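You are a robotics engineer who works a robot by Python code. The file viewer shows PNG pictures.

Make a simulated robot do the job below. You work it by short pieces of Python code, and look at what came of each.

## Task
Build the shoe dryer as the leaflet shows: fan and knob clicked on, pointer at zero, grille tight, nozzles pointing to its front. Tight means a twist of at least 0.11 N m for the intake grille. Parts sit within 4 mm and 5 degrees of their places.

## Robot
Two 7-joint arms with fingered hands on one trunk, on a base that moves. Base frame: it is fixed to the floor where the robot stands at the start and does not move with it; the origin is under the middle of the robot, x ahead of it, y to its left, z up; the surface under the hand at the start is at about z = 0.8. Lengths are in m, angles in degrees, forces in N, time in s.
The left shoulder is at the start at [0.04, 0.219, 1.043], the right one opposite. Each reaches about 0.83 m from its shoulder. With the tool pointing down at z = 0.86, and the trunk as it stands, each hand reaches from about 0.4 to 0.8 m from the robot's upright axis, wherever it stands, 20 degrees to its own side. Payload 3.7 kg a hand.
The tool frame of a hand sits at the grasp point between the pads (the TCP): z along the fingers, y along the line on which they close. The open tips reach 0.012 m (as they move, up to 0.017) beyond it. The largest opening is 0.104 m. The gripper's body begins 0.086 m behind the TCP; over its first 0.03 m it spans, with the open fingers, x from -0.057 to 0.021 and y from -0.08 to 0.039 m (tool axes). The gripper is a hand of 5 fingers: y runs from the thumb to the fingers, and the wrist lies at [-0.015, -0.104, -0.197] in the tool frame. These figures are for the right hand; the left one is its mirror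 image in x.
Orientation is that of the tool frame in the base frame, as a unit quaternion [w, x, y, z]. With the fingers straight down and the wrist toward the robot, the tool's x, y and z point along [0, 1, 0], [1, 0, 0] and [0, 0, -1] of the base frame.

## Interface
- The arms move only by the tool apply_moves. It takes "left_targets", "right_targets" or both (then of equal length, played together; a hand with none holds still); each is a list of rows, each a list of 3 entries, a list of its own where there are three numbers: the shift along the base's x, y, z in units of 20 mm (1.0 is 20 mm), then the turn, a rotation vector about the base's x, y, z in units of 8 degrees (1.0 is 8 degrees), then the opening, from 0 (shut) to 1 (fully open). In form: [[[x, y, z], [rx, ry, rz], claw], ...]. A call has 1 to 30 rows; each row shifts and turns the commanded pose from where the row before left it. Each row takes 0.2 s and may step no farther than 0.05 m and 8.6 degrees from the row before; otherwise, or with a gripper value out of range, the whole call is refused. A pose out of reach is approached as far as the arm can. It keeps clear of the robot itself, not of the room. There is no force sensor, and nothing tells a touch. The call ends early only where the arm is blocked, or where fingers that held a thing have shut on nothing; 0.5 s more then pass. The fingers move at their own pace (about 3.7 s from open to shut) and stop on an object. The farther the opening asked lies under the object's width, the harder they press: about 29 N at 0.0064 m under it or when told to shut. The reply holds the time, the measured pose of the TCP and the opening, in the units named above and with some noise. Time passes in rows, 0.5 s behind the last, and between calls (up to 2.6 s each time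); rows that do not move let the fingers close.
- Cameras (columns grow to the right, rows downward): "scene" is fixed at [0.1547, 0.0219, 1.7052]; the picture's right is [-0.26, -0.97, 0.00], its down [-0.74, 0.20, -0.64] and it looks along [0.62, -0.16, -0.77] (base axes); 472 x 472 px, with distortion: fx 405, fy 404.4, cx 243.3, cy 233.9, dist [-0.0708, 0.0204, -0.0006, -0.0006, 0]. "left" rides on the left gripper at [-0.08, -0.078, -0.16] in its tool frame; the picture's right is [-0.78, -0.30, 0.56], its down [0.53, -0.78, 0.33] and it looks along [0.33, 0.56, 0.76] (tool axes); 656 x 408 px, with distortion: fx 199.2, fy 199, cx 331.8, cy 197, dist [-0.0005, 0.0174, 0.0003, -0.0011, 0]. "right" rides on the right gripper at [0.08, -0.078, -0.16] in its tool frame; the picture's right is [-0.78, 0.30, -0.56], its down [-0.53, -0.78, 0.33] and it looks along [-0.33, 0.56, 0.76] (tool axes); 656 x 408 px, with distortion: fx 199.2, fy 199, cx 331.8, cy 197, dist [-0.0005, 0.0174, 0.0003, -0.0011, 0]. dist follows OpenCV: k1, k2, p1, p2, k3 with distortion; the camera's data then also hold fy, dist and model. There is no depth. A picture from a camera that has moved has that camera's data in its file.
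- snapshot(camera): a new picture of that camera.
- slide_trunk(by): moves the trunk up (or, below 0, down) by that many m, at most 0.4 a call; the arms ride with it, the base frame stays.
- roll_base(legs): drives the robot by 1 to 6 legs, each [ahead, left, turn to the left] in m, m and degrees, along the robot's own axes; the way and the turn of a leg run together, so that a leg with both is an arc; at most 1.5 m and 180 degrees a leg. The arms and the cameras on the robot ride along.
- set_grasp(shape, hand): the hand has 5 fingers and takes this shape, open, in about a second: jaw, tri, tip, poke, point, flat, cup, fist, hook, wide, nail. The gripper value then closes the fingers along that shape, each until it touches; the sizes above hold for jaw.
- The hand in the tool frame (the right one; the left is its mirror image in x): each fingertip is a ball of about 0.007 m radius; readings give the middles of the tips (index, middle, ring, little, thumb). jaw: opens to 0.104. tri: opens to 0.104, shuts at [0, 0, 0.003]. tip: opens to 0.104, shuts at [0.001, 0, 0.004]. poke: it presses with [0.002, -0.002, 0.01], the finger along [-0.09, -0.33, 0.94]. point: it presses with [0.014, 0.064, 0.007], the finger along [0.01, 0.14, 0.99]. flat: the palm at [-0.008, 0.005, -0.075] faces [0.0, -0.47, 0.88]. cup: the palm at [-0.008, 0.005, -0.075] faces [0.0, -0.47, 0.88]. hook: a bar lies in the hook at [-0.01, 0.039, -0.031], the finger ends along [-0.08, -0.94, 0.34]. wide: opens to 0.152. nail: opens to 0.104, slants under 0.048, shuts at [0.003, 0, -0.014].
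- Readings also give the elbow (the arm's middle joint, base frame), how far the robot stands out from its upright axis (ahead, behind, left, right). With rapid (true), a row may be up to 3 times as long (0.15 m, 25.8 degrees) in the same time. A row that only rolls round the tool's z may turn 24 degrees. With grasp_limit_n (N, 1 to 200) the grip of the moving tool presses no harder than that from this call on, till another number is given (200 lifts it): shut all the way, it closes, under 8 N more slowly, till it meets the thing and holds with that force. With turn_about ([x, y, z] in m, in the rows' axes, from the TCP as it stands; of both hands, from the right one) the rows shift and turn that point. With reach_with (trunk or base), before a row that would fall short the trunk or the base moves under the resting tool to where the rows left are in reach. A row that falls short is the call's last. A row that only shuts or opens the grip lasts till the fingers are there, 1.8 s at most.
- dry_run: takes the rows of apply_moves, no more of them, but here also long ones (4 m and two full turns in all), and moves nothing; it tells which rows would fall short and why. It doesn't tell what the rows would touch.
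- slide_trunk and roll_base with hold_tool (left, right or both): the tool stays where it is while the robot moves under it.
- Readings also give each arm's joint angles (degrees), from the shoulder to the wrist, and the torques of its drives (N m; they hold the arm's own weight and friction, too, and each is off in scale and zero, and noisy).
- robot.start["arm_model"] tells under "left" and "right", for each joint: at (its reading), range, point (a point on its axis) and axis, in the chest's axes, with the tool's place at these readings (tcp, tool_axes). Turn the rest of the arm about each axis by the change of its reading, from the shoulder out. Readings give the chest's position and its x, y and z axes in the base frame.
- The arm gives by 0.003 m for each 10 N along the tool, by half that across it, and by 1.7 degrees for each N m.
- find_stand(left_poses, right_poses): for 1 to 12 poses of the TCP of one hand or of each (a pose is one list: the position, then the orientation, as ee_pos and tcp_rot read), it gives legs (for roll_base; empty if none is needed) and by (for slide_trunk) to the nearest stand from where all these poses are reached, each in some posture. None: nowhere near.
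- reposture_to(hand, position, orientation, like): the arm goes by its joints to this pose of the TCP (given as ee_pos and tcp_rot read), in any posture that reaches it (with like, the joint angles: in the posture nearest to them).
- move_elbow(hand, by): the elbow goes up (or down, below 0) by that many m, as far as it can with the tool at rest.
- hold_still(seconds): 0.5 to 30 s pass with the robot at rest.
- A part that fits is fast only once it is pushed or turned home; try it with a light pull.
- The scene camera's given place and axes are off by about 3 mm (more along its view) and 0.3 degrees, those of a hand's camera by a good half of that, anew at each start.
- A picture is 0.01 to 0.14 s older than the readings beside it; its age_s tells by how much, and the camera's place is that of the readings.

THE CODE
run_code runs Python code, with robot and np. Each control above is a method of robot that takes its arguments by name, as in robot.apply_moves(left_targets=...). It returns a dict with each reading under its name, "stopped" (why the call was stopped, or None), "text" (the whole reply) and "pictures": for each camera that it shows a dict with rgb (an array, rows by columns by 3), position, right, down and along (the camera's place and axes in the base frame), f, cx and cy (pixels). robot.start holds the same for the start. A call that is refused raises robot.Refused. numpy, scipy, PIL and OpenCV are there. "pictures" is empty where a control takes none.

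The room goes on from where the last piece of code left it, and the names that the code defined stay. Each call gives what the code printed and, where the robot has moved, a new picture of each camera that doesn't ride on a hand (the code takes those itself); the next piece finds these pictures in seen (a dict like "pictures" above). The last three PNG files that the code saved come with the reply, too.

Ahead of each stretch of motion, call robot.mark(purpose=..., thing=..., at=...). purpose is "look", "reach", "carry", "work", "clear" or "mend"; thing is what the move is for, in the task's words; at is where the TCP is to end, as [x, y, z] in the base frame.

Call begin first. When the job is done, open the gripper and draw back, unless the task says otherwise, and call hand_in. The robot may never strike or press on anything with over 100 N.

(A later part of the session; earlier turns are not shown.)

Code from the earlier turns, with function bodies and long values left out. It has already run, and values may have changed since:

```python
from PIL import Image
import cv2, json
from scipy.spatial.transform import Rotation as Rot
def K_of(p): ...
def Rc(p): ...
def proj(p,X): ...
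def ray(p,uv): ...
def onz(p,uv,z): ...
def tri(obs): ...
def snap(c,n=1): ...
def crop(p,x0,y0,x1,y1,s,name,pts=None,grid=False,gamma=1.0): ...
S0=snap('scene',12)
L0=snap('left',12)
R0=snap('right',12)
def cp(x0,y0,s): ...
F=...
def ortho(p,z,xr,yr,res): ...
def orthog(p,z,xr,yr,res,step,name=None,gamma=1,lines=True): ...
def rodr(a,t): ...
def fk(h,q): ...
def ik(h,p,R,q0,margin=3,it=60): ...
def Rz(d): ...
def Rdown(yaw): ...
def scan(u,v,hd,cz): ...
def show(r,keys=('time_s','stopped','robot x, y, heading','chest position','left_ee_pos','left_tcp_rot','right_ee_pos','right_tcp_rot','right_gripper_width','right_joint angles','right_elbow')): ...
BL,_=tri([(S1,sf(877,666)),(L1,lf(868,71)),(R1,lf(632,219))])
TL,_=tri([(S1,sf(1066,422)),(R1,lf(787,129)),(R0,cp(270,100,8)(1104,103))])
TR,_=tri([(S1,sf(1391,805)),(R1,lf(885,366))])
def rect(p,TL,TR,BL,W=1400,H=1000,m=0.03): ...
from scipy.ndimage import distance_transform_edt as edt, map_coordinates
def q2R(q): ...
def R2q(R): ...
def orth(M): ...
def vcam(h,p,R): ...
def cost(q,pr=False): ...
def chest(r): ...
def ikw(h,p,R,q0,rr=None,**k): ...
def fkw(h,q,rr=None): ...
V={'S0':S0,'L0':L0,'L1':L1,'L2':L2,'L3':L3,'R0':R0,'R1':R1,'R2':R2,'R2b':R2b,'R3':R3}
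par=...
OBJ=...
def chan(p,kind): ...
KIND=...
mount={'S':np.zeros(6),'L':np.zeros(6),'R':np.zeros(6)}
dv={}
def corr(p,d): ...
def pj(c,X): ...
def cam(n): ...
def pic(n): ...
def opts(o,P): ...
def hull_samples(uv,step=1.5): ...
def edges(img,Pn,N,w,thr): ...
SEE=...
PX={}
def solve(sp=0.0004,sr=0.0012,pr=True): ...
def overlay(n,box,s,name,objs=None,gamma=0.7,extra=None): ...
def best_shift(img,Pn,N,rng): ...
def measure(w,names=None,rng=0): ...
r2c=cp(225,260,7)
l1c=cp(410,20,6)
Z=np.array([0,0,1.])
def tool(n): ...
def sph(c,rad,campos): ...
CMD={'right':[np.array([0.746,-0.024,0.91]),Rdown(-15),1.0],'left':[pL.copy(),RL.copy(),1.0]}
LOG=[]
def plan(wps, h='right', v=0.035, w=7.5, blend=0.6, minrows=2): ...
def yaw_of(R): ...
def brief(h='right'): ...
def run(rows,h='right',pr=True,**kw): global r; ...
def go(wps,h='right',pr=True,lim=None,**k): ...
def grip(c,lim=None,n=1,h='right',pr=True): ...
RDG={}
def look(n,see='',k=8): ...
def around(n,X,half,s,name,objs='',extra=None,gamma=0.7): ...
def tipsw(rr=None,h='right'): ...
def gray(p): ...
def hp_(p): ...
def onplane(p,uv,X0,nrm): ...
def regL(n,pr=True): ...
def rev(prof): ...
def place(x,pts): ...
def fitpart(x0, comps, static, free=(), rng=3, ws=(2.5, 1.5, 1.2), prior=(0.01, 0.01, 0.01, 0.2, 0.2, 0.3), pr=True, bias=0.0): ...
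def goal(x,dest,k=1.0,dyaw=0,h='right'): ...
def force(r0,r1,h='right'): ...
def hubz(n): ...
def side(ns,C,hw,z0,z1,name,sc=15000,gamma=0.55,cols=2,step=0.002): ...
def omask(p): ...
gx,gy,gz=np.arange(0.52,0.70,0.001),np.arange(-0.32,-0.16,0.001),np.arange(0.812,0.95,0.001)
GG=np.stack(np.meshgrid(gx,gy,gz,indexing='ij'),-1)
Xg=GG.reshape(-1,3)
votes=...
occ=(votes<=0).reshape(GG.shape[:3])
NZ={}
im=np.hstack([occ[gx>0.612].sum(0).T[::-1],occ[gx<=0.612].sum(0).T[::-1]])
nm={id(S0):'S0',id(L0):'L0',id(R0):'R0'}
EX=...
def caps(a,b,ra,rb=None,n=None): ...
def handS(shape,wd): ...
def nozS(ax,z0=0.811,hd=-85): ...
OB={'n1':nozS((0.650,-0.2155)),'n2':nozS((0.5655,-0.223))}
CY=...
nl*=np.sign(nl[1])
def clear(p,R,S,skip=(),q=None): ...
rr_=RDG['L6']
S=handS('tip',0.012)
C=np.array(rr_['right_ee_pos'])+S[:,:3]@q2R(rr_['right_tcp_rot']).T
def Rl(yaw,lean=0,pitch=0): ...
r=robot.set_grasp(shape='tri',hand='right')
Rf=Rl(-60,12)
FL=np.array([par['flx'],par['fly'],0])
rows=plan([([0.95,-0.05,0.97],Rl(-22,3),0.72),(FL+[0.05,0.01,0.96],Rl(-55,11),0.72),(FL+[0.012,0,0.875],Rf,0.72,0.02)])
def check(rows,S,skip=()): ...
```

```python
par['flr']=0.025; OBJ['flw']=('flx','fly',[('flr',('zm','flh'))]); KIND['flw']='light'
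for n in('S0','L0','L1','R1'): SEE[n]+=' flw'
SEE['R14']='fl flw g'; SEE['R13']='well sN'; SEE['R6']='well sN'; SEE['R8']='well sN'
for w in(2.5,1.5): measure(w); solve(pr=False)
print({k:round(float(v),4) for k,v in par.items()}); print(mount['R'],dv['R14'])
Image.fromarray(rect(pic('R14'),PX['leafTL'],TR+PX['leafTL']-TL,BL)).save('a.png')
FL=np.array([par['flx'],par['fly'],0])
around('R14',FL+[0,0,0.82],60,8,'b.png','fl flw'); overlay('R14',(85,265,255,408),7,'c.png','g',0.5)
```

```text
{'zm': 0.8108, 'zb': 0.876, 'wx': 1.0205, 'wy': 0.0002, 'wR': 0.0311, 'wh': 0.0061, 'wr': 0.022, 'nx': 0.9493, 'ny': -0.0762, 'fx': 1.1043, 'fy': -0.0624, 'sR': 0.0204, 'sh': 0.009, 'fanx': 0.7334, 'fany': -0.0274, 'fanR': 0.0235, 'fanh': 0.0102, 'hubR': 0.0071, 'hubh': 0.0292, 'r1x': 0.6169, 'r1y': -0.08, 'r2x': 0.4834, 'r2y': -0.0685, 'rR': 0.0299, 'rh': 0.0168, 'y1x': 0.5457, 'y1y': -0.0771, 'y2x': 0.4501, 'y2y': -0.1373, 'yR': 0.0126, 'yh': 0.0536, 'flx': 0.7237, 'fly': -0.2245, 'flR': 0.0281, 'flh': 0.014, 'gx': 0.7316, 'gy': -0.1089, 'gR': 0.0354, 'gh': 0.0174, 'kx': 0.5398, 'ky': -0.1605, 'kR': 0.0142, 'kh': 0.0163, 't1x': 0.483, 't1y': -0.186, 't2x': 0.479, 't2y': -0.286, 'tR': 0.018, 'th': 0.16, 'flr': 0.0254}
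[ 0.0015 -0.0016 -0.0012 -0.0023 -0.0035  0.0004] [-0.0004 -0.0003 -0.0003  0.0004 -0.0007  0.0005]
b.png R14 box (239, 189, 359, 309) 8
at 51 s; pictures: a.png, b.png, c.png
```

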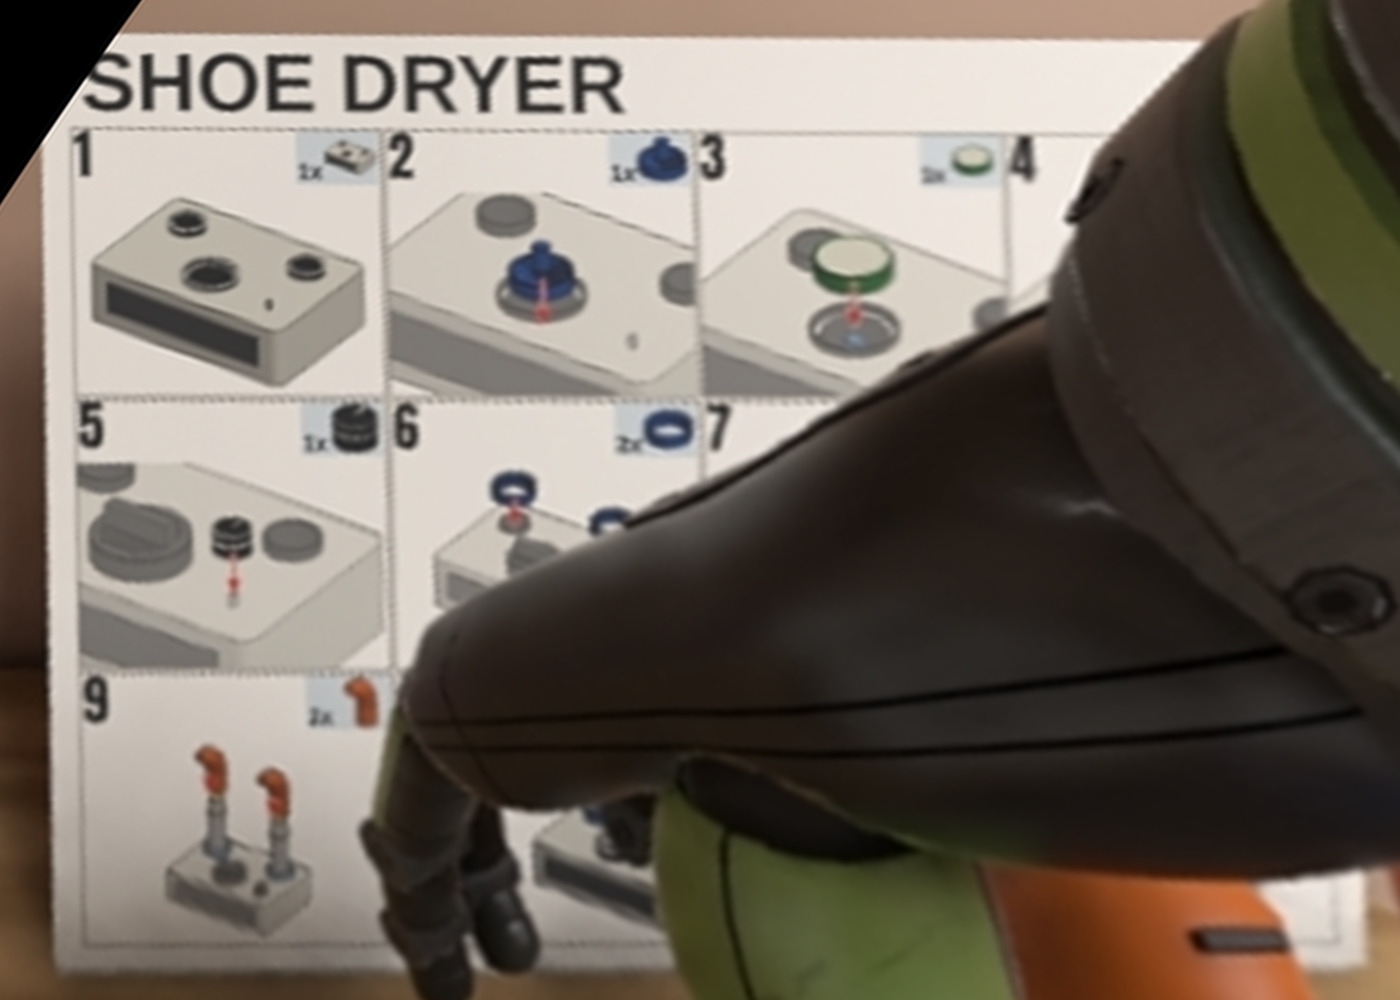

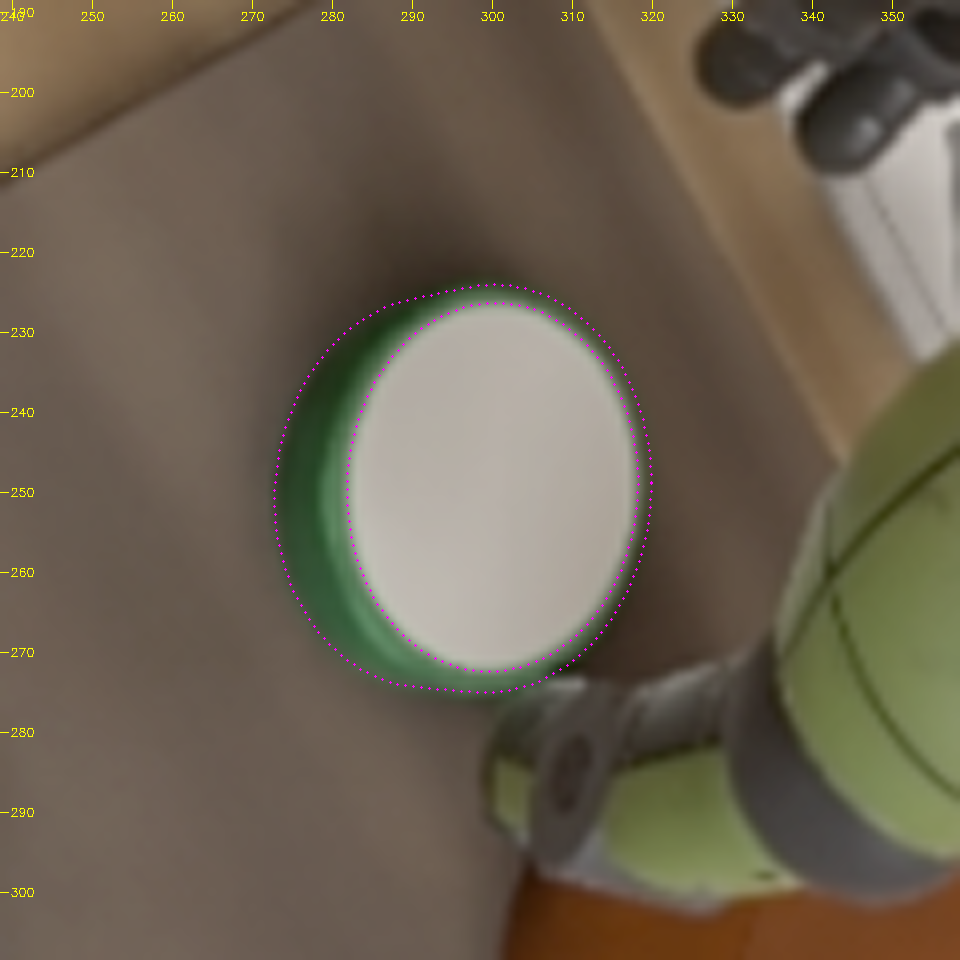

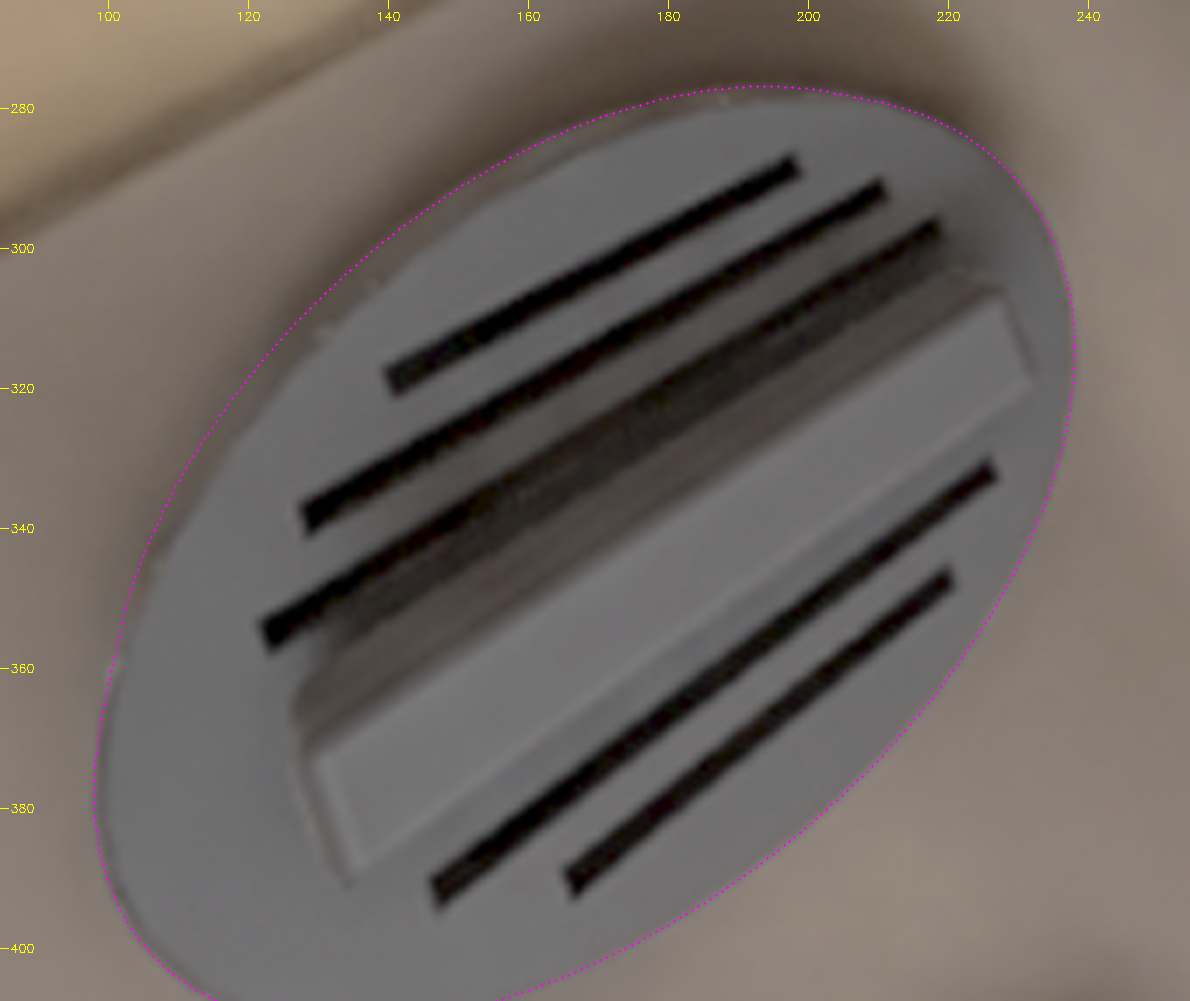

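```python
W=np.array([par['wx'],par['wy'],0])
Rf=Rl(-56,11); pg=FL+[0,0,0.8205]-Rf@np.array([0,0,0.0038])
rows=plan([(pg+[0.001,0,0.018],Rf,0.72,0.012),(pg,Rf,0.72,0.006)]); check(rows,handS('tri',0.075)); run(rows)
look('R15',k=4)
grip(0,lim=10)
look('R16',k=4)
around('R15',FL+[0,0,0.82],60,7,'a.png','fl flw'); around('R16',FL+[0,0,0.82],60,7,'b.png','fl flw')
```

```text
clearance ('n1', 15) end ('n1', 17) rows 8 q [ -0.  76. -22.  99.  33. -51.  53.] 0.0
t=52.9 stop=None pos=[ 0.7279 -0.2264  0.8335] err_mm=[ 3.6 -2.3  9.3] yaw=-56.1 rerr=[-1.35 -0.73 -0.08] w=0.0731
  q=[1.1, 77.3, -24.1, 99.9, 32.2, -50.5, 54.6] tau=[1.46, 5.72, 1.31, 0.95, 1.26, -0.27, -0.17] elb=[0.4295, -0.0176, 1.129] cz=1.2079
  tips=[[0.0087, 0.0448, 0.0035], [-0.0086, 0.0428, 0.0033], [-0.0256, -0.0067, -0.0546], [-0.0361, -0.0082, -0.0618], [0.0004, -0.0447, 0.0039]]
t=56.4 stop=None pos=[ 0.7285 -0.2266  0.8317] err_mm=[ 4.2 -2.5  7.5] yaw=-55.8 rerr=[-0.99 -0.62  0.22] w=0.0358
  q=[1.5, 77.2, -24.1, 99.7, 32.7, -50.6, 53.9] tau=[1.31, 6.69, 0.78, 1.43, 1.48, -0.83, -0.2] elb=[0.4308, -0.0187, 1.1327] cz=1.2076
  tips=[[0.0091, 0.0285, 0.0039], [-0.0091, 0.0281, 0.0024], [-0.0248, -0.0055, -0.0619], [-0.0358, -0.0064, -0.0674], [0.0016, -0.015, 0.0025]]
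a.png R15 box (258, 179, 378, 299) 7
b.png R16 box (257, 181, 377, 301) 7
at 56 s; pictures: scene, a.png, b.png
```

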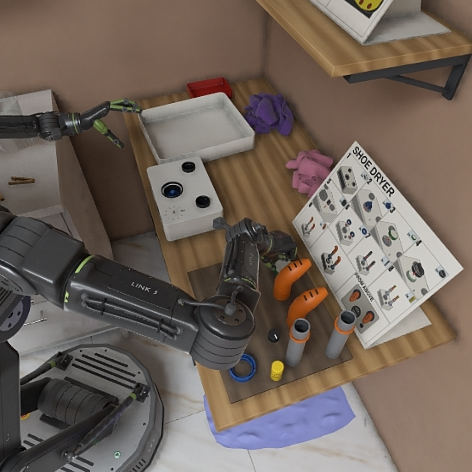

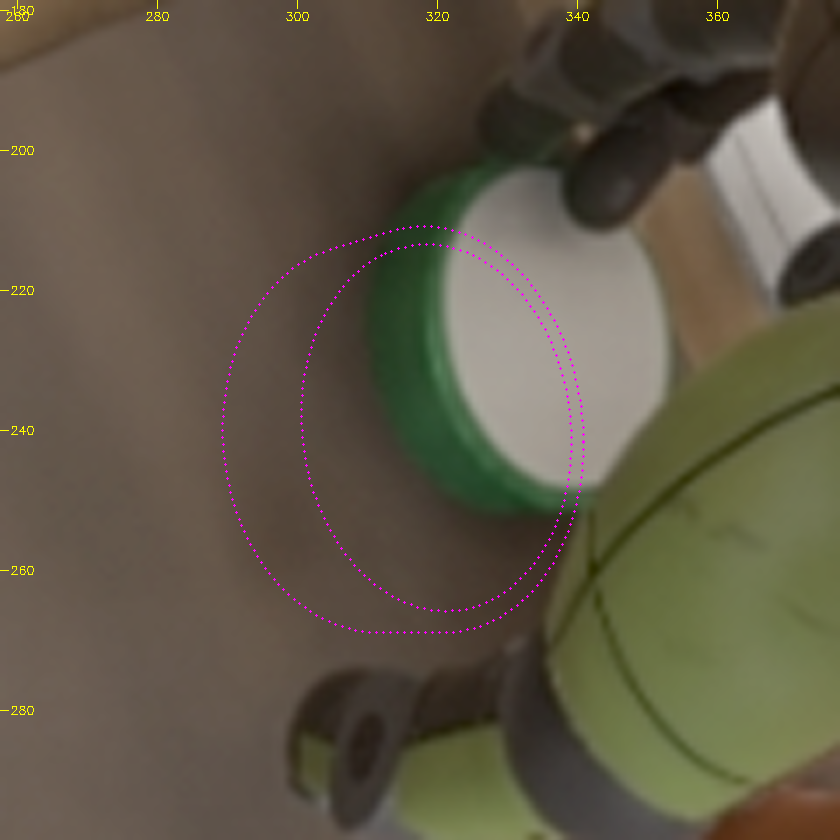

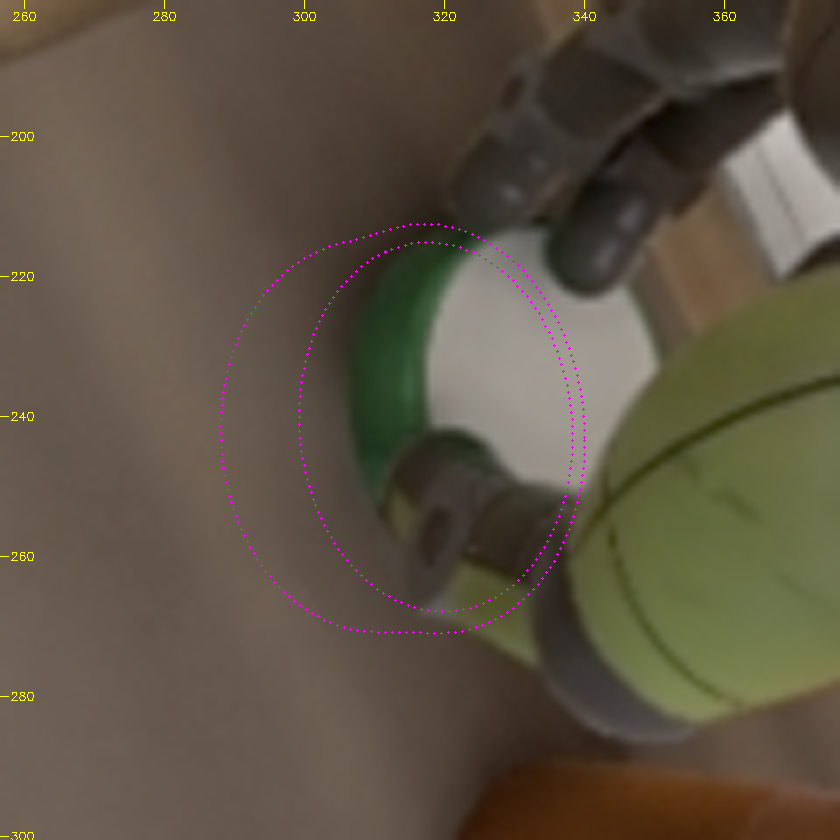

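```python
ex=[sph(c[:3],c[3],cam('R16')[0]) for c in OB['n1'][::4]]
overlay('R15',(0,0,656,408),2,'a.png','fl g sN',0.7,ex)
flP=rev([(0.028,0),(0.028,0.014)]); flW=rev([(0.0254,0.014)])
for n in('R15','R16'):
    x=fitpart(np.r_[FL+[0,-0.02,par['zm']],0,0],[(n,flW,'light',10)],{},rng=10,prior=(0.05,0.05,1e-4,1e-3,1e-3)); print(tipsw(RDG[n]))
look('S16'); around('S16',FL+[0,0,0.82],60,8,'b.png','fl g r1 k')
print(np.array([s for s,t,c in rows])*20, [c for s,t,c in rows]); print(LOG[-2][0]['text'])
```

```text
part [ 0.7255 -0.2545  0.8108] tilt [ 0.01 -0.  ] [(103, 0.11)]
[[ 0.7595 -0.2593  0.8296]
 [ 0.7443 -0.267   0.8331]
 [ 0.7112 -0.2277  0.8918]
 [ 0.7028 -0.2312  0.9009]
 [ 0.7027 -0.1896  0.8284]]
part [ 0.7173 -0.2456  0.8108] tilt [0. 0.] [(57, 0.1)]
[[ 0.7514 -0.2457  0.8267]
 [ 0.7365 -0.2551  0.8317]
 [ 0.7143 -0.228   0.8971]
 [ 0.7057 -0.2326  0.9046]
 [ 0.721  -0.2136  0.8286]]
b.png S16 box (216, 207, 336, 327) 8
[[ -0.7694   0.052   -2.0843]
 [ -3.5057   0.2367  -9.4975]
 [ -4.007    0.2706 -10.8554]
 [ -3.3382   0.2215  -9.9343]
 [ -0.8122   0.0361  -6.455 ]
 [ -0.321    0.      -5.7783]
 [ -0.2809   0.      -5.0555]
 [ -0.0616   0.      -1.1095]] [0.72, 0.72, 0.72, 0.72, 0.72, 0.72, 0.72, 0.72]
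time_s: 52.9
left_ee_pos: [1.1977, 0.0858, 0.9854]
left_tcp_rot: [0.44, 0.878, 0.086, -0.171]
left_gripper_width: 0.1037
left_shape: jaw
left_fingertips: [[-0.0056, 0.0575, 0.0028], [0.0111, 0.0593, 0.0041], [0.028, 0.0607, 0.0003], [0.0433, 0.0569, -0.0197], [-0.001, -0.0591, 0.003]]
left_joint angles: [71.8, 28.8, -96.4, 67.4, 44.4, 24.5, 55.7]
left_joint torques: [18.83, 3.53, 6.72, 0.57, 0.18, 1.22, -0.32]
left_elbow: [1.137, 0.567, 1.1163]
right_ee_pos: [0.7279, -0.2264, 0.8335]
right_tcp_rot: [0.041, 0.952, 0.289, -0.089]
right_gripper_width: 0.0731
right_shape: tri
right_fingertips: [[0.0087, 0.0448, 0.0035], [-0.0086, 0.0428, 0.0033], [-0.0256, -0.0067, -0.0546], [-0.0361, -0.0082, -0.0618], [0.0004, -0.0447, 0.0039]]
right_joint angles: [1.1, 77.3, -24.1, 99.9, 32.2, -50.5, 54.6]
right_joint torques: [1.46, 5.72, 1.31, 0.95, 1.26, -0.27, -0.17]
right_elbow: [0.4295, -0.0176, 1.129]
right joints allow a turn about the tool's z of: [90.0, -150.0]
trunk travel left (down, up): [-0.445, 0.027]
robot x, y, heading: [0.6785, 0.4505, -34.5]
stands out: [0.707, 0.312, 0.425, 0.592]
chest position: [0.6792, 0.4516, 1.2079]
chest axes: [[0.8244, -0.566, -0.0006], [0.566, 0.8244, -0.0002], [0.0006, -0.0002, 1.0]]
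at 56 s; pictures: a.png, b.png
```

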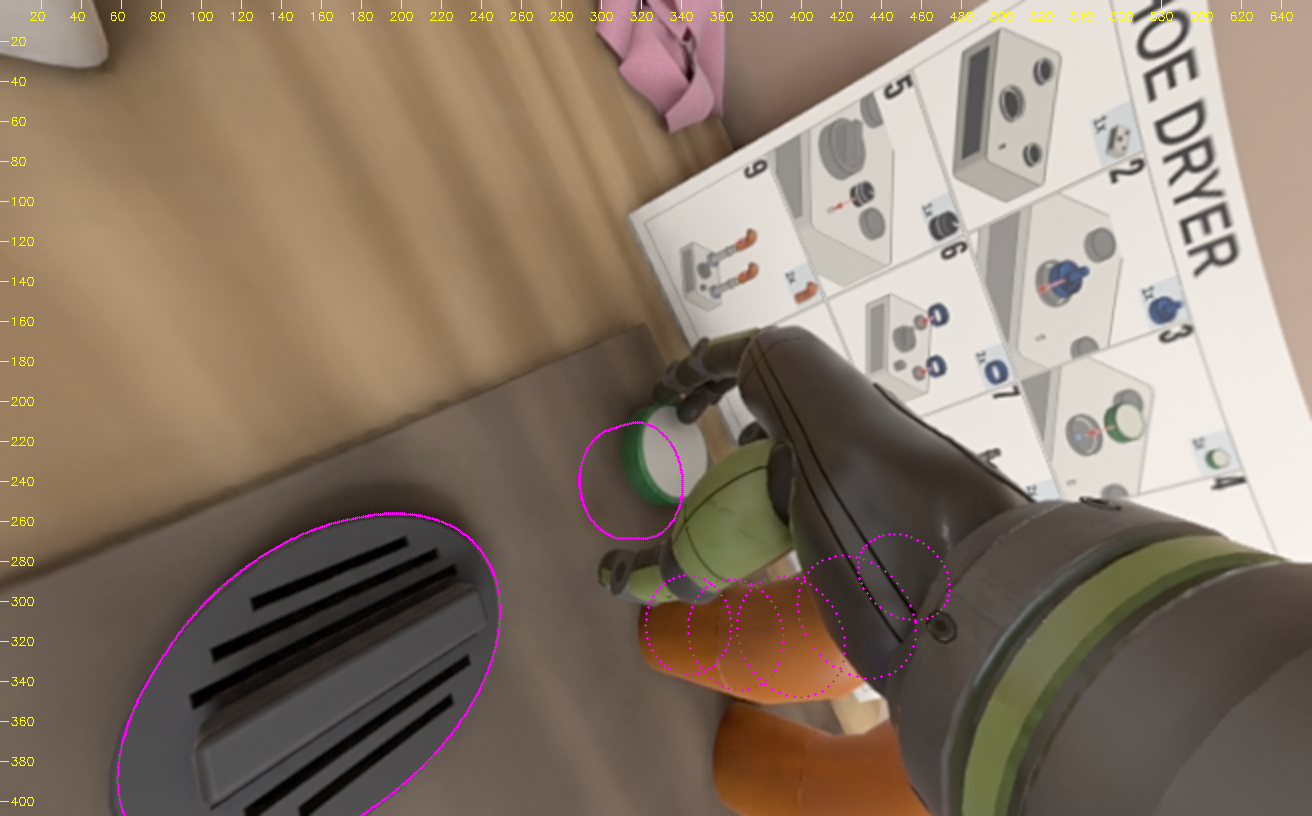

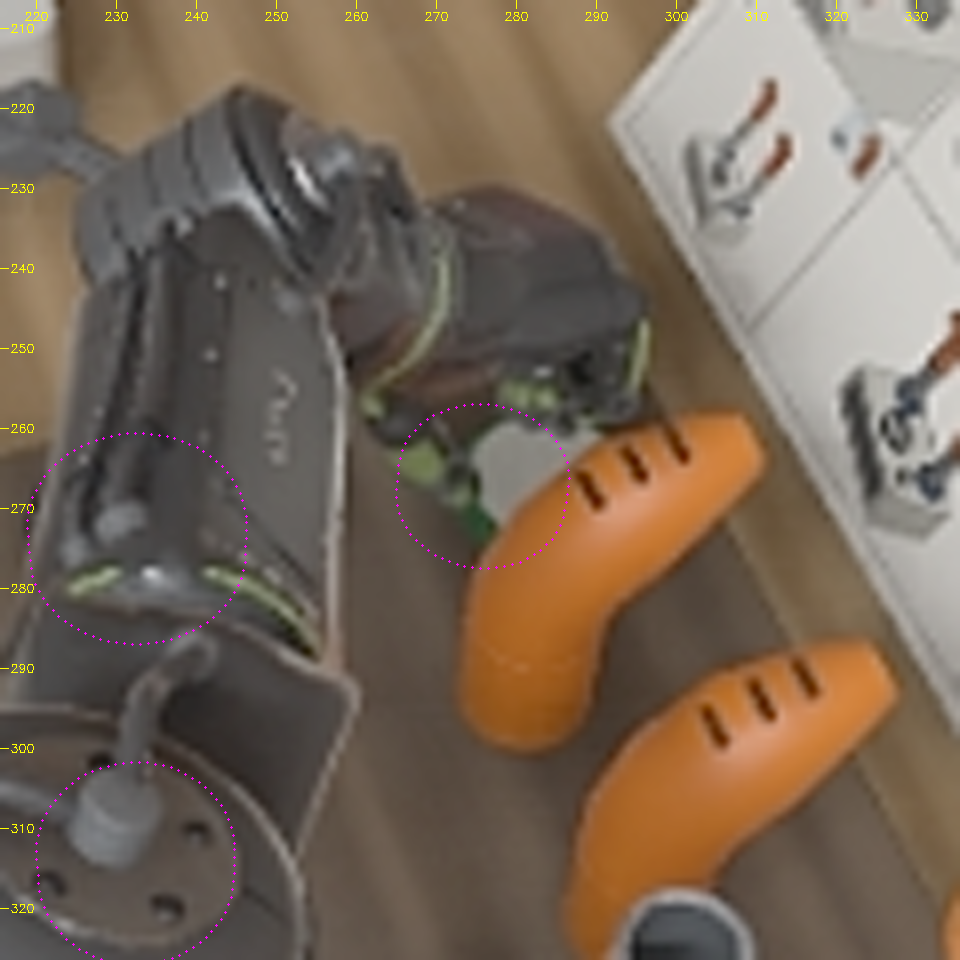

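```python
OB['n1']=nozS((0.6485,-0.215)); OB['n2']=nozS((0.564,-0.2225))
FL=np.array([0.7173,-0.2456,0])
for ln in (8,12,15): print(ln,[(y,)+clear(FL+[0,0,0.824],Rl(y,ln),handS('tri',0.074)) for y in range(-80,-29,5)])
robot.mark(purpose='mend',thing='filter',at=(FL+[0,0,0.824]).tolist())
Rf=Rl(-50,13); pg=FL+[0,0,0.8205]-Rf@np.array([0,0,0.0038]); c=CMD['right'][0]
rows=plan([([c[0]+0.002,c[1],0.845],None,0.36,0.008),(pg+[0.002,0,0.026],Rf,0.72,0.006)]); 
if check(rows,handS('tri',0.075))>8:
    run(rows); look('R17')
    x=fitpart(np.r_[FL+[0,0,par['zm']],0,0],[('R17',flW,'light',10)],{'R17':'g'},free=['R17'],rng=10,prior=(0.05,0.05,1e-4,1e-3,1e-3))
    around('R17',FL+[0,0,0.82],90,6,'a.png','',[place(x,flP)])
```

```text
8 [(-80, 'n1', 6), (-75, 'n1', 6), (-70, 'n1', 7), (-65, 'n1', 7), (-60, 'n1', 8), (-55, 'n1', 8), (-50, 'n1', 7), (-45, 'n1', 4), (-40, 'n1', 1), (-35, 'n1', -2), (-30, 'n1', -4)]
12 [(-80, 'n1', 12), (-75, 'n1', 13), (-70, 'n1', 14), (-65, 'n1', 14), (-60, 'n1', 15), (-55, 'n1', 12), (-50, 'n1', 9), (-45, 'n1', 5), (-40, 'n1', 2), (-35, 'n1', -1), (-30, 'n1', -3)]
15 [(-80, 'n1', 14), (-75, 'n1', 16), (-70, 'n1', 17), (-65, 'n1', 20), (-60, 'n1', 17), (-55, 'n1', 13), (-50, 'n1', 9), (-45, 'n1', 5), (-40, 'n1', 2), (-35, 'n1', -1), (-30, 'n1', -3)]
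clearance ('n1', 11) end ('n1', 11) rows 9 q [  3.  81. -25.  97.  40. -46.  43.] 0.0
t=58.7 stop=None pos=[ 0.7211 -0.245   0.848 ] err_mm=[ 1.1  0.1 -2.2] yaw=-50.2 rerr=[-0.25 -0.14 -0.18] w=0.0753
  q=[2.7, 80.9, -24.4, 97.8, 39.6, -46.6, 44.3] tau=[7.26, 9.95, 8.61, 1.44, -0.59, 0.23, -0.15] elb=[0.4289, -0.0222, 1.1483] cz=1.2068
  tips=[[0.0077, 0.0437, 0.003], [-0.0087, 0.0451, 0.0037], [-0.0246, -0.0065, -0.0551], [-0.0371, -0.008, -0.0617], [0.0001, -0.0452, 0.0028]]
part [ 0.7149 -0.2416  0.8107] tilt [ 0.01 -0.  ] [(140, 0.11), (182, 0.09)]
a.png R17 box (219, 150, 399, 330) 6
at 59 s; pictures: scene, a.png
```

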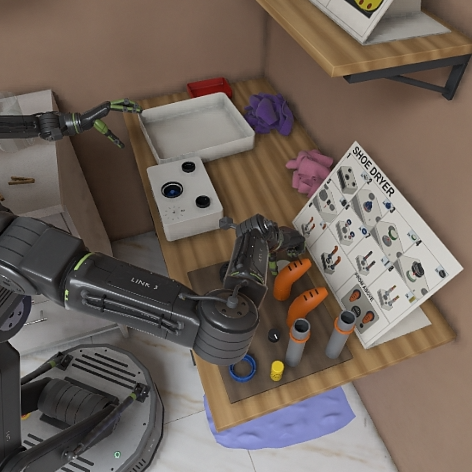

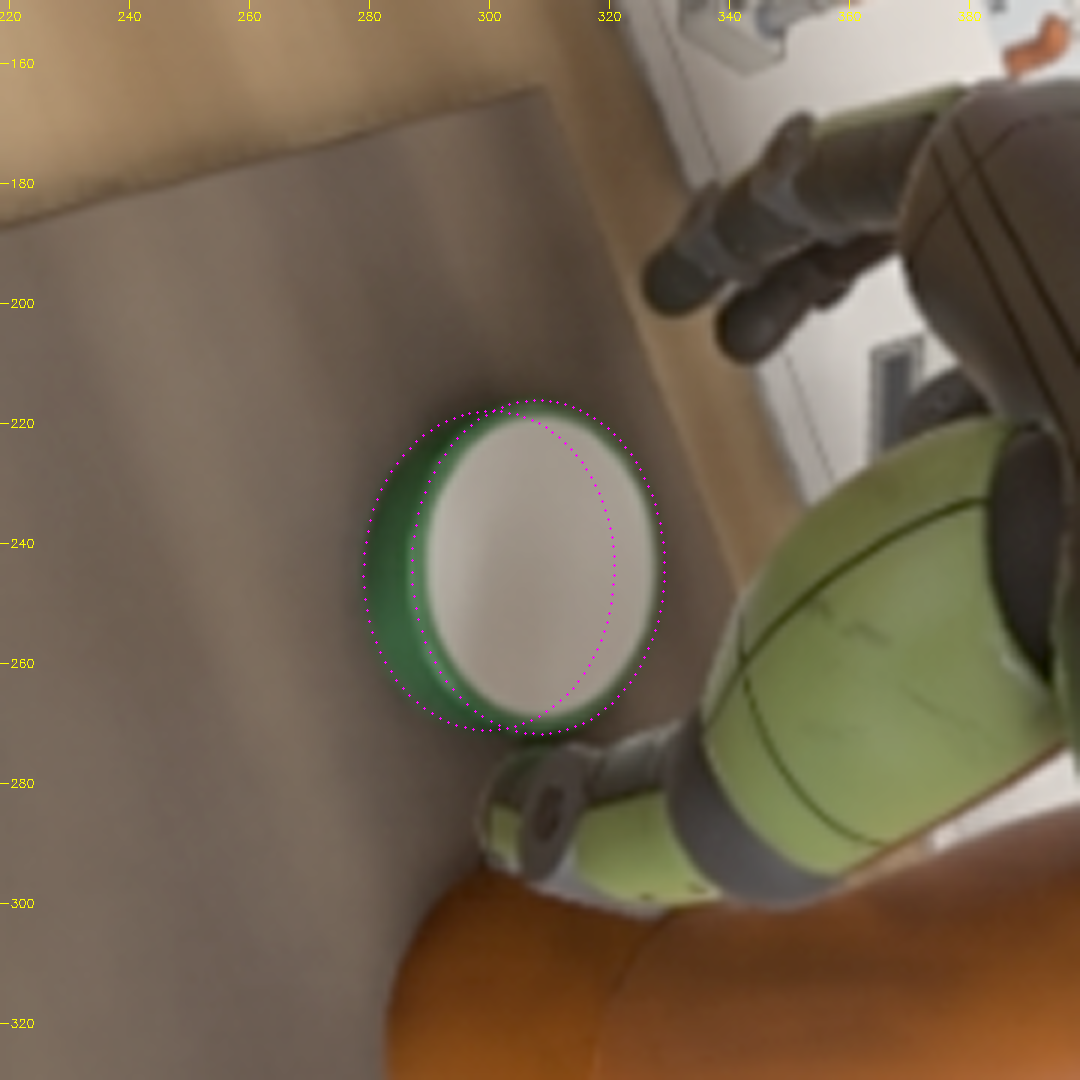

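```python
def err(h='right'): return np.array(r[h+'_ee_pos'])-CMD[h][0]
def intool(X,rr=None):
    rr=rr or r; return (np.array(X)-rr['right_ee_pos'])@q2R(rr['right_tcp_rot'])
FL=np.r_[x[:2],0]; Rf=Rl(-60,13); pg=FL+[0,0,0.821]-Rf@np.array([0,0,0.0035])
robot.mark(purpose='reach',thing='filter',at=pg.tolist())
rows=plan([(pg+[0.0005,0,0.014],Rf,0.72,0.006),(pg,Rf,0.72,0.006)])
if check(rows,handS('tri',0.075))>8:
    run(rows); look('R18',k=4)
    x=fitpart(np.r_[FL+[0,0,par['zm']],0,0],[('R18',flW,'light',10)],{},rng=10,prior=(0.05,0.05,1e-4,1e-3,1e-3)); d=intool(x[:3]+[0,0,0.01]); print(d)
    if np.abs(err()).max()<0.002 and np.abs(d[:2]).max()<0.003:
        grip(0,lim=10); look('R19',k=4); around('R19',FL+[0,0,0.82],60,7,'b.png','',[place(x,flP)])
    around('R18',FL+[0,0,0.82],60,7,'a.png','',[place(x,flP)])
```

```text
clearance ('n1', 12) end ('n1', 15) rows 7 q [  4.  75. -25.  96.  32. -55.  53.] 0.0
t=60.3 stop=None pos=[ 0.7158 -0.2406  0.8245] err_mm=[0.2 0.6 0.1] yaw=-59.9 rerr=[ 0.3  -0.08  0.06] w=0.0753
  q=[3.8, 74.6, -24.4, 96.5, 32.5, -54.6, 52.6] tau=[6.76, 9.7, 7.99, 2.11, -0.92, 0.31, -0.15] elb=[0.4373, -0.017, 1.1158] cz=1.2068
  tips=[[0.0077, 0.0437, 0.003], [-0.0087, 0.0451, 0.0037], [-0.0246, -0.0065, -0.0551], [-0.0371, -0.008, -0.0617], [0.0001, -0.0452, 0.0028]]
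part [ 0.7146 -0.2423  0.8107] tilt [ 0.01 -0.  ] [(143, 0.2)]
[-0.001   0.0009  0.0041]
t=62.2 stop=None pos=[ 0.7156 -0.2408  0.8245] err_mm=[0.  0.4 0.1] yaw=-59.9 rerr=[ 0.3  -0.08  0.06] w=0.0472
  q=[3.8, 74.6, -24.4, 96.5, 32.5, -54.5, 52.6] tau=[7.31, 9.89, 8.18, 2.51, -0.77, 0.16, -0.17] elb=[0.4372, -0.0174, 1.1166] cz=1.2068
  tips=[[0.0094, 0.0292, 0.0049], [-0.0087, 0.0303, 0.0043], [-0.0239, -0.007, -0.0593], [-0.0352, -0.0074, -0.0665], [0.0007, -0.032, 0.0034]]
b.png R19 box (264, 176, 384, 296) 7
a.png R18 box (265, 176, 385, 296) 7
at 62 s; pictures: scene, b.png, a.png
```

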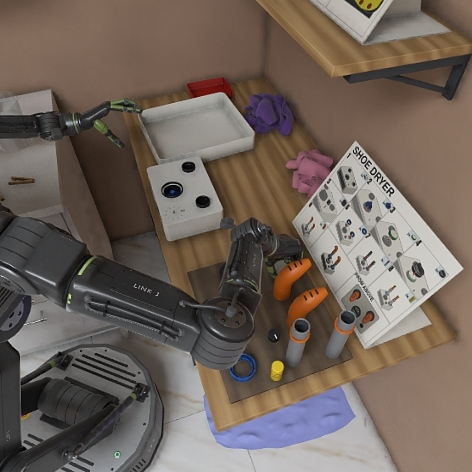

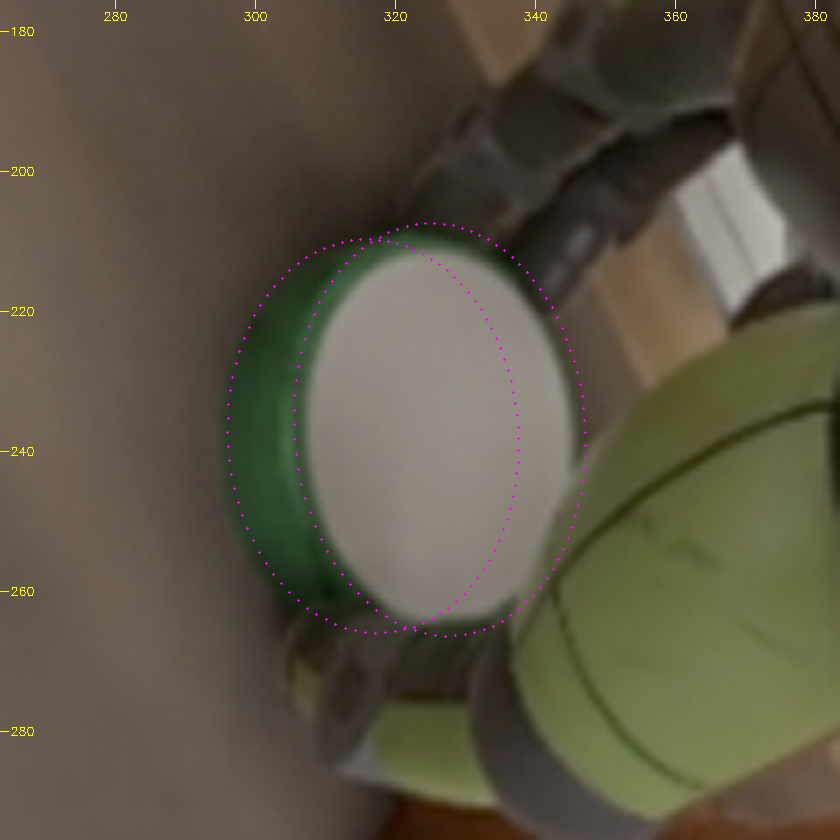

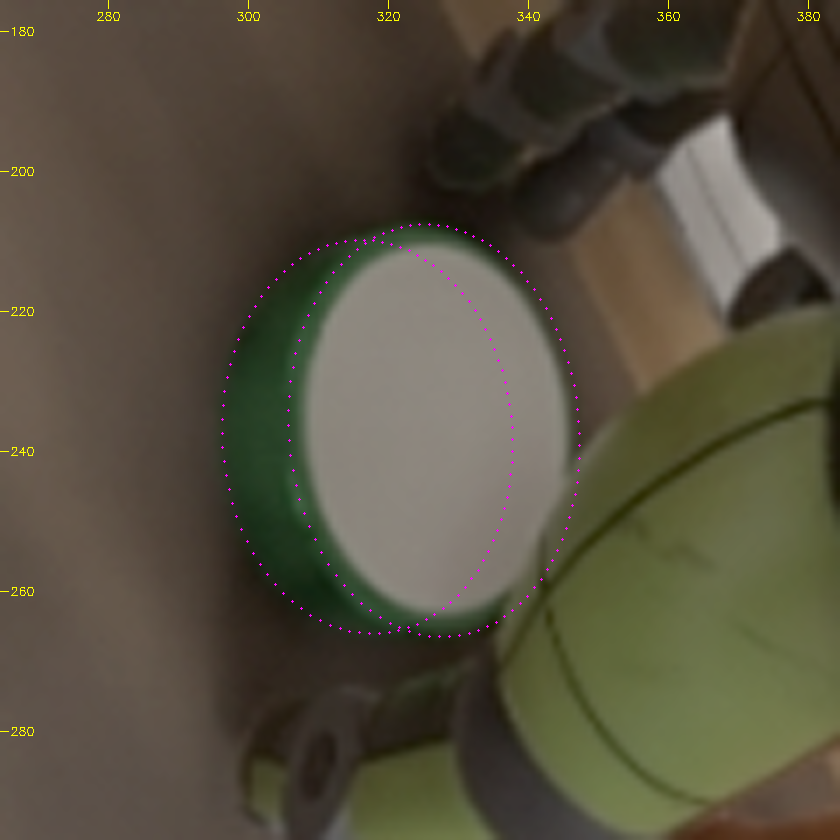

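```python
CY['base']=(1.025,-0.03,0.14,0.886)
robot.mark(purpose='carry',thing='filter',at=[W[0],W[1],0.893])
rows=plan([(pg+[0.008,0,0.025],Rf,0,0.012),(pg+[0.09,0.04,0.11],Rl(-45,13),0),(W+[-0.02,-0.015,0.93],Rl(-5,13),0),(W+[0,0,0.903],Rl(-5,13),0,0.015)])
if check(rows,handS('tri',0.055),skip=('base',))>8:
    run(rows); look('R20'); look('L20'); regL('L20')
    x=fitpart(np.r_[W+[0,0,0.8893],0,0],[('R20',flW,'light',10),('L20',flW,'light',10),('L20',flP,'green',5),('R20',flP,'green',5)],{'R20':'sN well'},free=['R20'],rng=5)
    print((x[:2]-W[:2])*1000,dv['R20'])
    around('R20',W+[0,0,0.89],50,9,'a.png','well',[place(x,flP)])
    around('L20',W+[0,0,0.90],(70,45),9,'b.png','well',[place(x,flP)])
```

```text
clearance ('n1', 16) end ('y1', 127) rows 18 q [ 42.  37. -45. 105.  34. -75.  13.] 0.0
t=66.8 stop=None pos=[ 1.0197 -0.0011  0.9024] err_mm=[-0.8 -1.3 -0.6] yaw=-5.0 rerr=[ 0.23 -0.18 -0.04] w=0.0466
  q=[41.0, 37.1, -43.9, 105.2, 34.1, -74.8, 12.4] tau=[13.53, 2.73, 7.32, 5.28, -0.44, 0.6, -0.19] elb=[0.6367, -0.0044, 1.0217] cz=1.2063
  tips=[[0.0088, 0.0291, 0.0032], [-0.0087, 0.0303, 0.0043], [-0.0255, -0.0036, -0.0662], [-0.0373, -0.0052, -0.0708], [0.0007, -0.032, 0.0034]]
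regL L20 35 label resid px [-0.3329 -0.149 ] [-0.69  0.39 -0.2 ] [ 0.021  0.    -0.045]
part [ 1.0182 -0.0012  0.8886] tilt [ 0.87 -0.25] [(133, 0.14), (115, 0.19), (80, 0.46), (86, 0.22), (121, 0.1), (94, 0.1)]
[-2.2662 -1.4793] [-0.0002  0.0005  0.0001 -0.001  -0.0006 -0.0003]
a.png R20 box (268, 185, 368, 285) 9
b.png L20 box (445, 211, 585, 301) 9
at 67 s; pictures: scene, a.png, b.png
```

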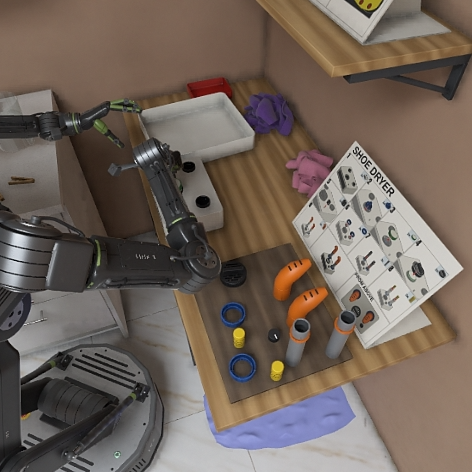

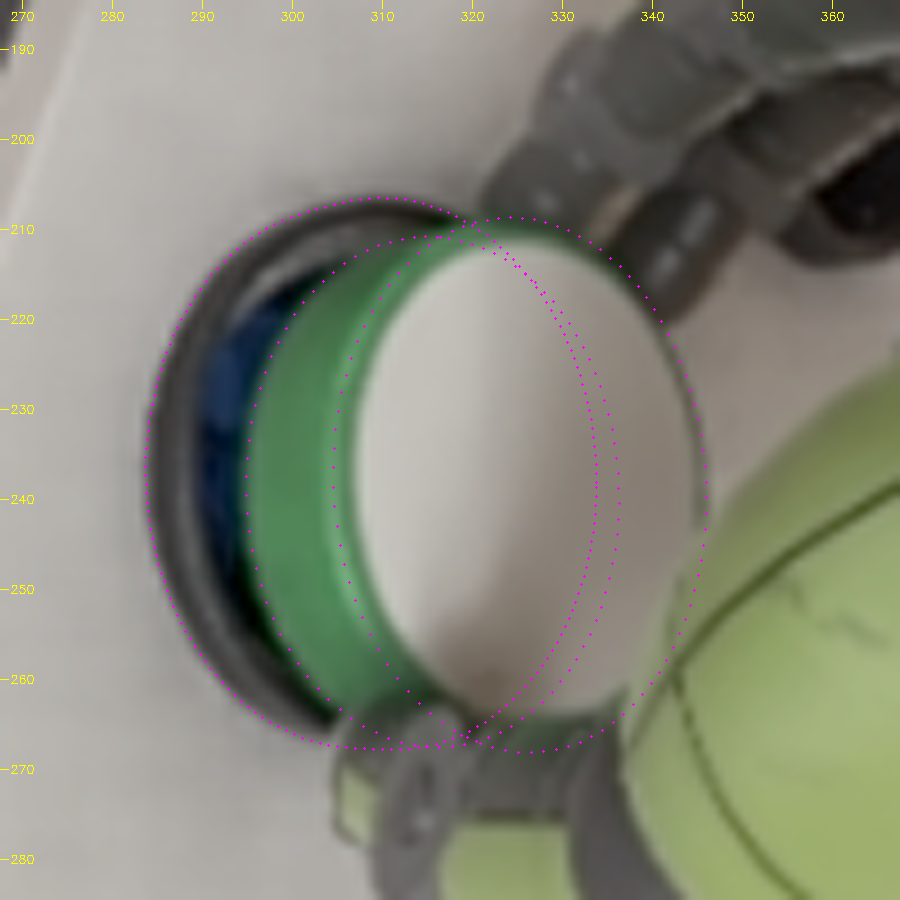

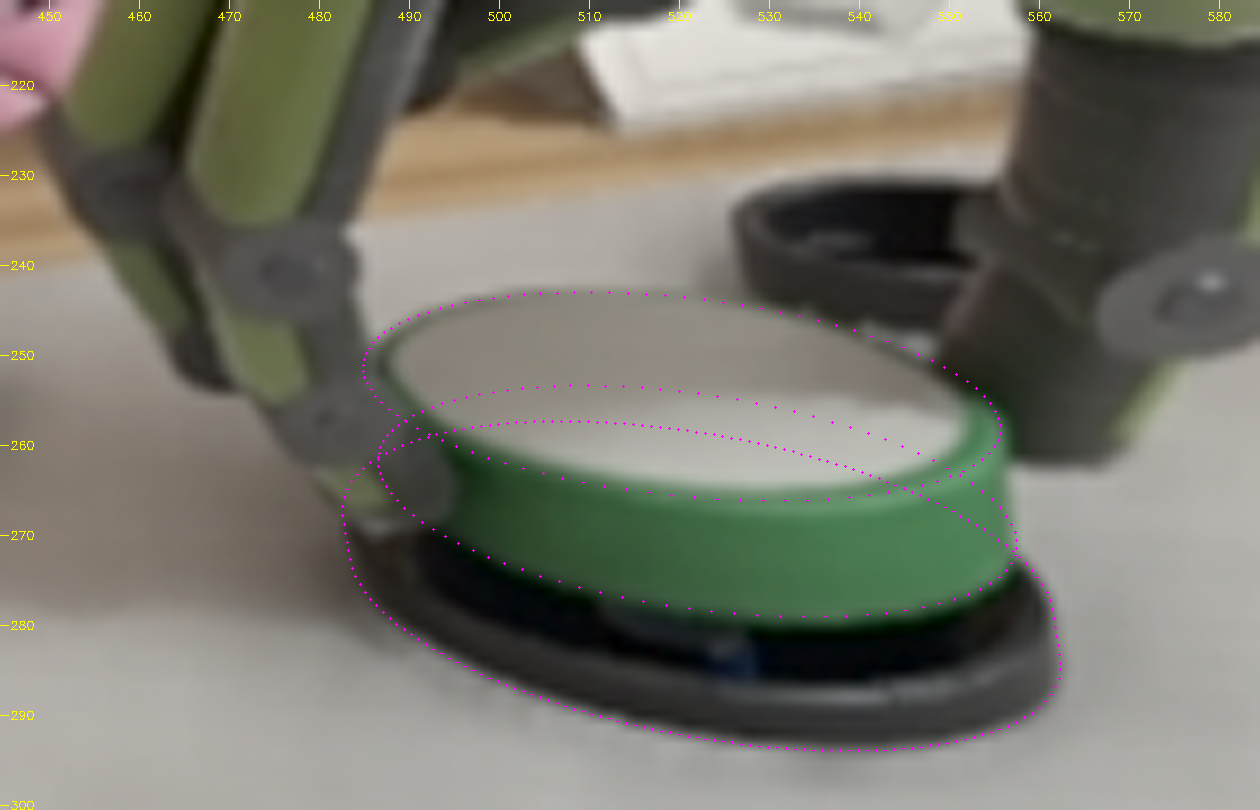

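```python
def fitfl(i,z):
    R_,L_=f'R{i}',f'L{i}'; look(R_); look(L_); regL(L_,False)
    x=fitpart(np.r_[W+[0,0,z],0,0],[(R_,flW,'light',10),(L_,flW,'light',10),(R_,flP,'green',5)],{R_:'sN well'},free=[R_],rng=3)
    print('offset mm',((x[:2]-W[:2])*1000).round(2))
    around(R_,W+[0,0,0.885],50,9,'a.png','well',[place(x,flW)]); around(L_,W+[0,0,0.89],(70,45),9,'b.png','well',[place(x,flW)]); return x
p1,R1_=goal(x,W+[0,0,0.8845],0.6)
go([(p1,R1_,0,0.004)]); x=fitfl(21,0.8845)
if np.hypot(*(x[:2]-W[:2]))<0.0012:
    p1,R1_=goal(x,W+[0,0,0.8835],0); p2,_=goal(x,W+[0,0,0.8795],0)
    go([(p1,R1_,0,0.002),(p2,R1_,0,0.003)]); x=fitfl(22,0.880)
```

```text
t=67.6 stop=None pos=[1.0215 0.0024 0.8987] err_mm=[-1.3  0.6 -0.2] yaw=-5.0 rerr=[ 0.35 -0.22  0.03] w=0.0466
  q=[40.8, 36.6, -44.5, 104.9, 33.1, -74.7, 12.6] tau=[12.58, 1.98, 7.21, 5.03, -0.64, 0.72, -0.18] elb=[0.6412, -0.0011, 1.0168] cz=1.2063
  tips=[[0.0088, 0.0291, 0.0032], [-0.0087, 0.0303, 0.0043], [-0.0255, -0.0036, -0.0662], [-0.0373, -0.0052, -0.0708], [0.0007, -0.032, 0.0034]]
part [1.0197 0.0005 0.8844] tilt [ 0.65 -0.25] [(134, 0.19), (104, 0.14), (86, 0.29), (124, 0.1), (87, 0.1)]
offset mm [-0.75  0.31]
a.png R21 box (268, 188, 368, 288) 9
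b.png L21 box (446, 219, 586, 309) 9
t=68.6 stop=None pos=[1.0234 0.0009 0.8934] err_mm=[-0.1 -0.6 -0.6] yaw=-5.0 rerr=[ 0.19 -0.21  0.03] w=0.0466
  q=[40.5, 36.4, -44.6, 104.3, 32.7, -74.0, 12.5] tau=[12.6, 1.8, 6.77, 5.37, -0.55, 0.62, -0.15] elb=[0.636, -0.0, 1.0149] cz=1.2063
  tips=[[0.0088, 0.0291, 0.0032], [-0.0087, 0.0303, 0.0043], [-0.0255, -0.0036, -0.0662], [-0.0373, -0.0052, -0.0708], [0.0007, -0.032, 0.0034]]
part [ 1.0209 -0.0001  0.8799] tilt [ 0.63 -0.68] [(132, 0.11), (105, 0.11), (79, 0.2), (128, 0.1), (85, 0.09)]
offset mm [ 0.43 -0.32]
a.png R22 box (271, 188, 371, 288) 9
b.png L22 box (446, 219, 586, 309) 9
at 69 s; pictures: scene, a.png, b.png
```

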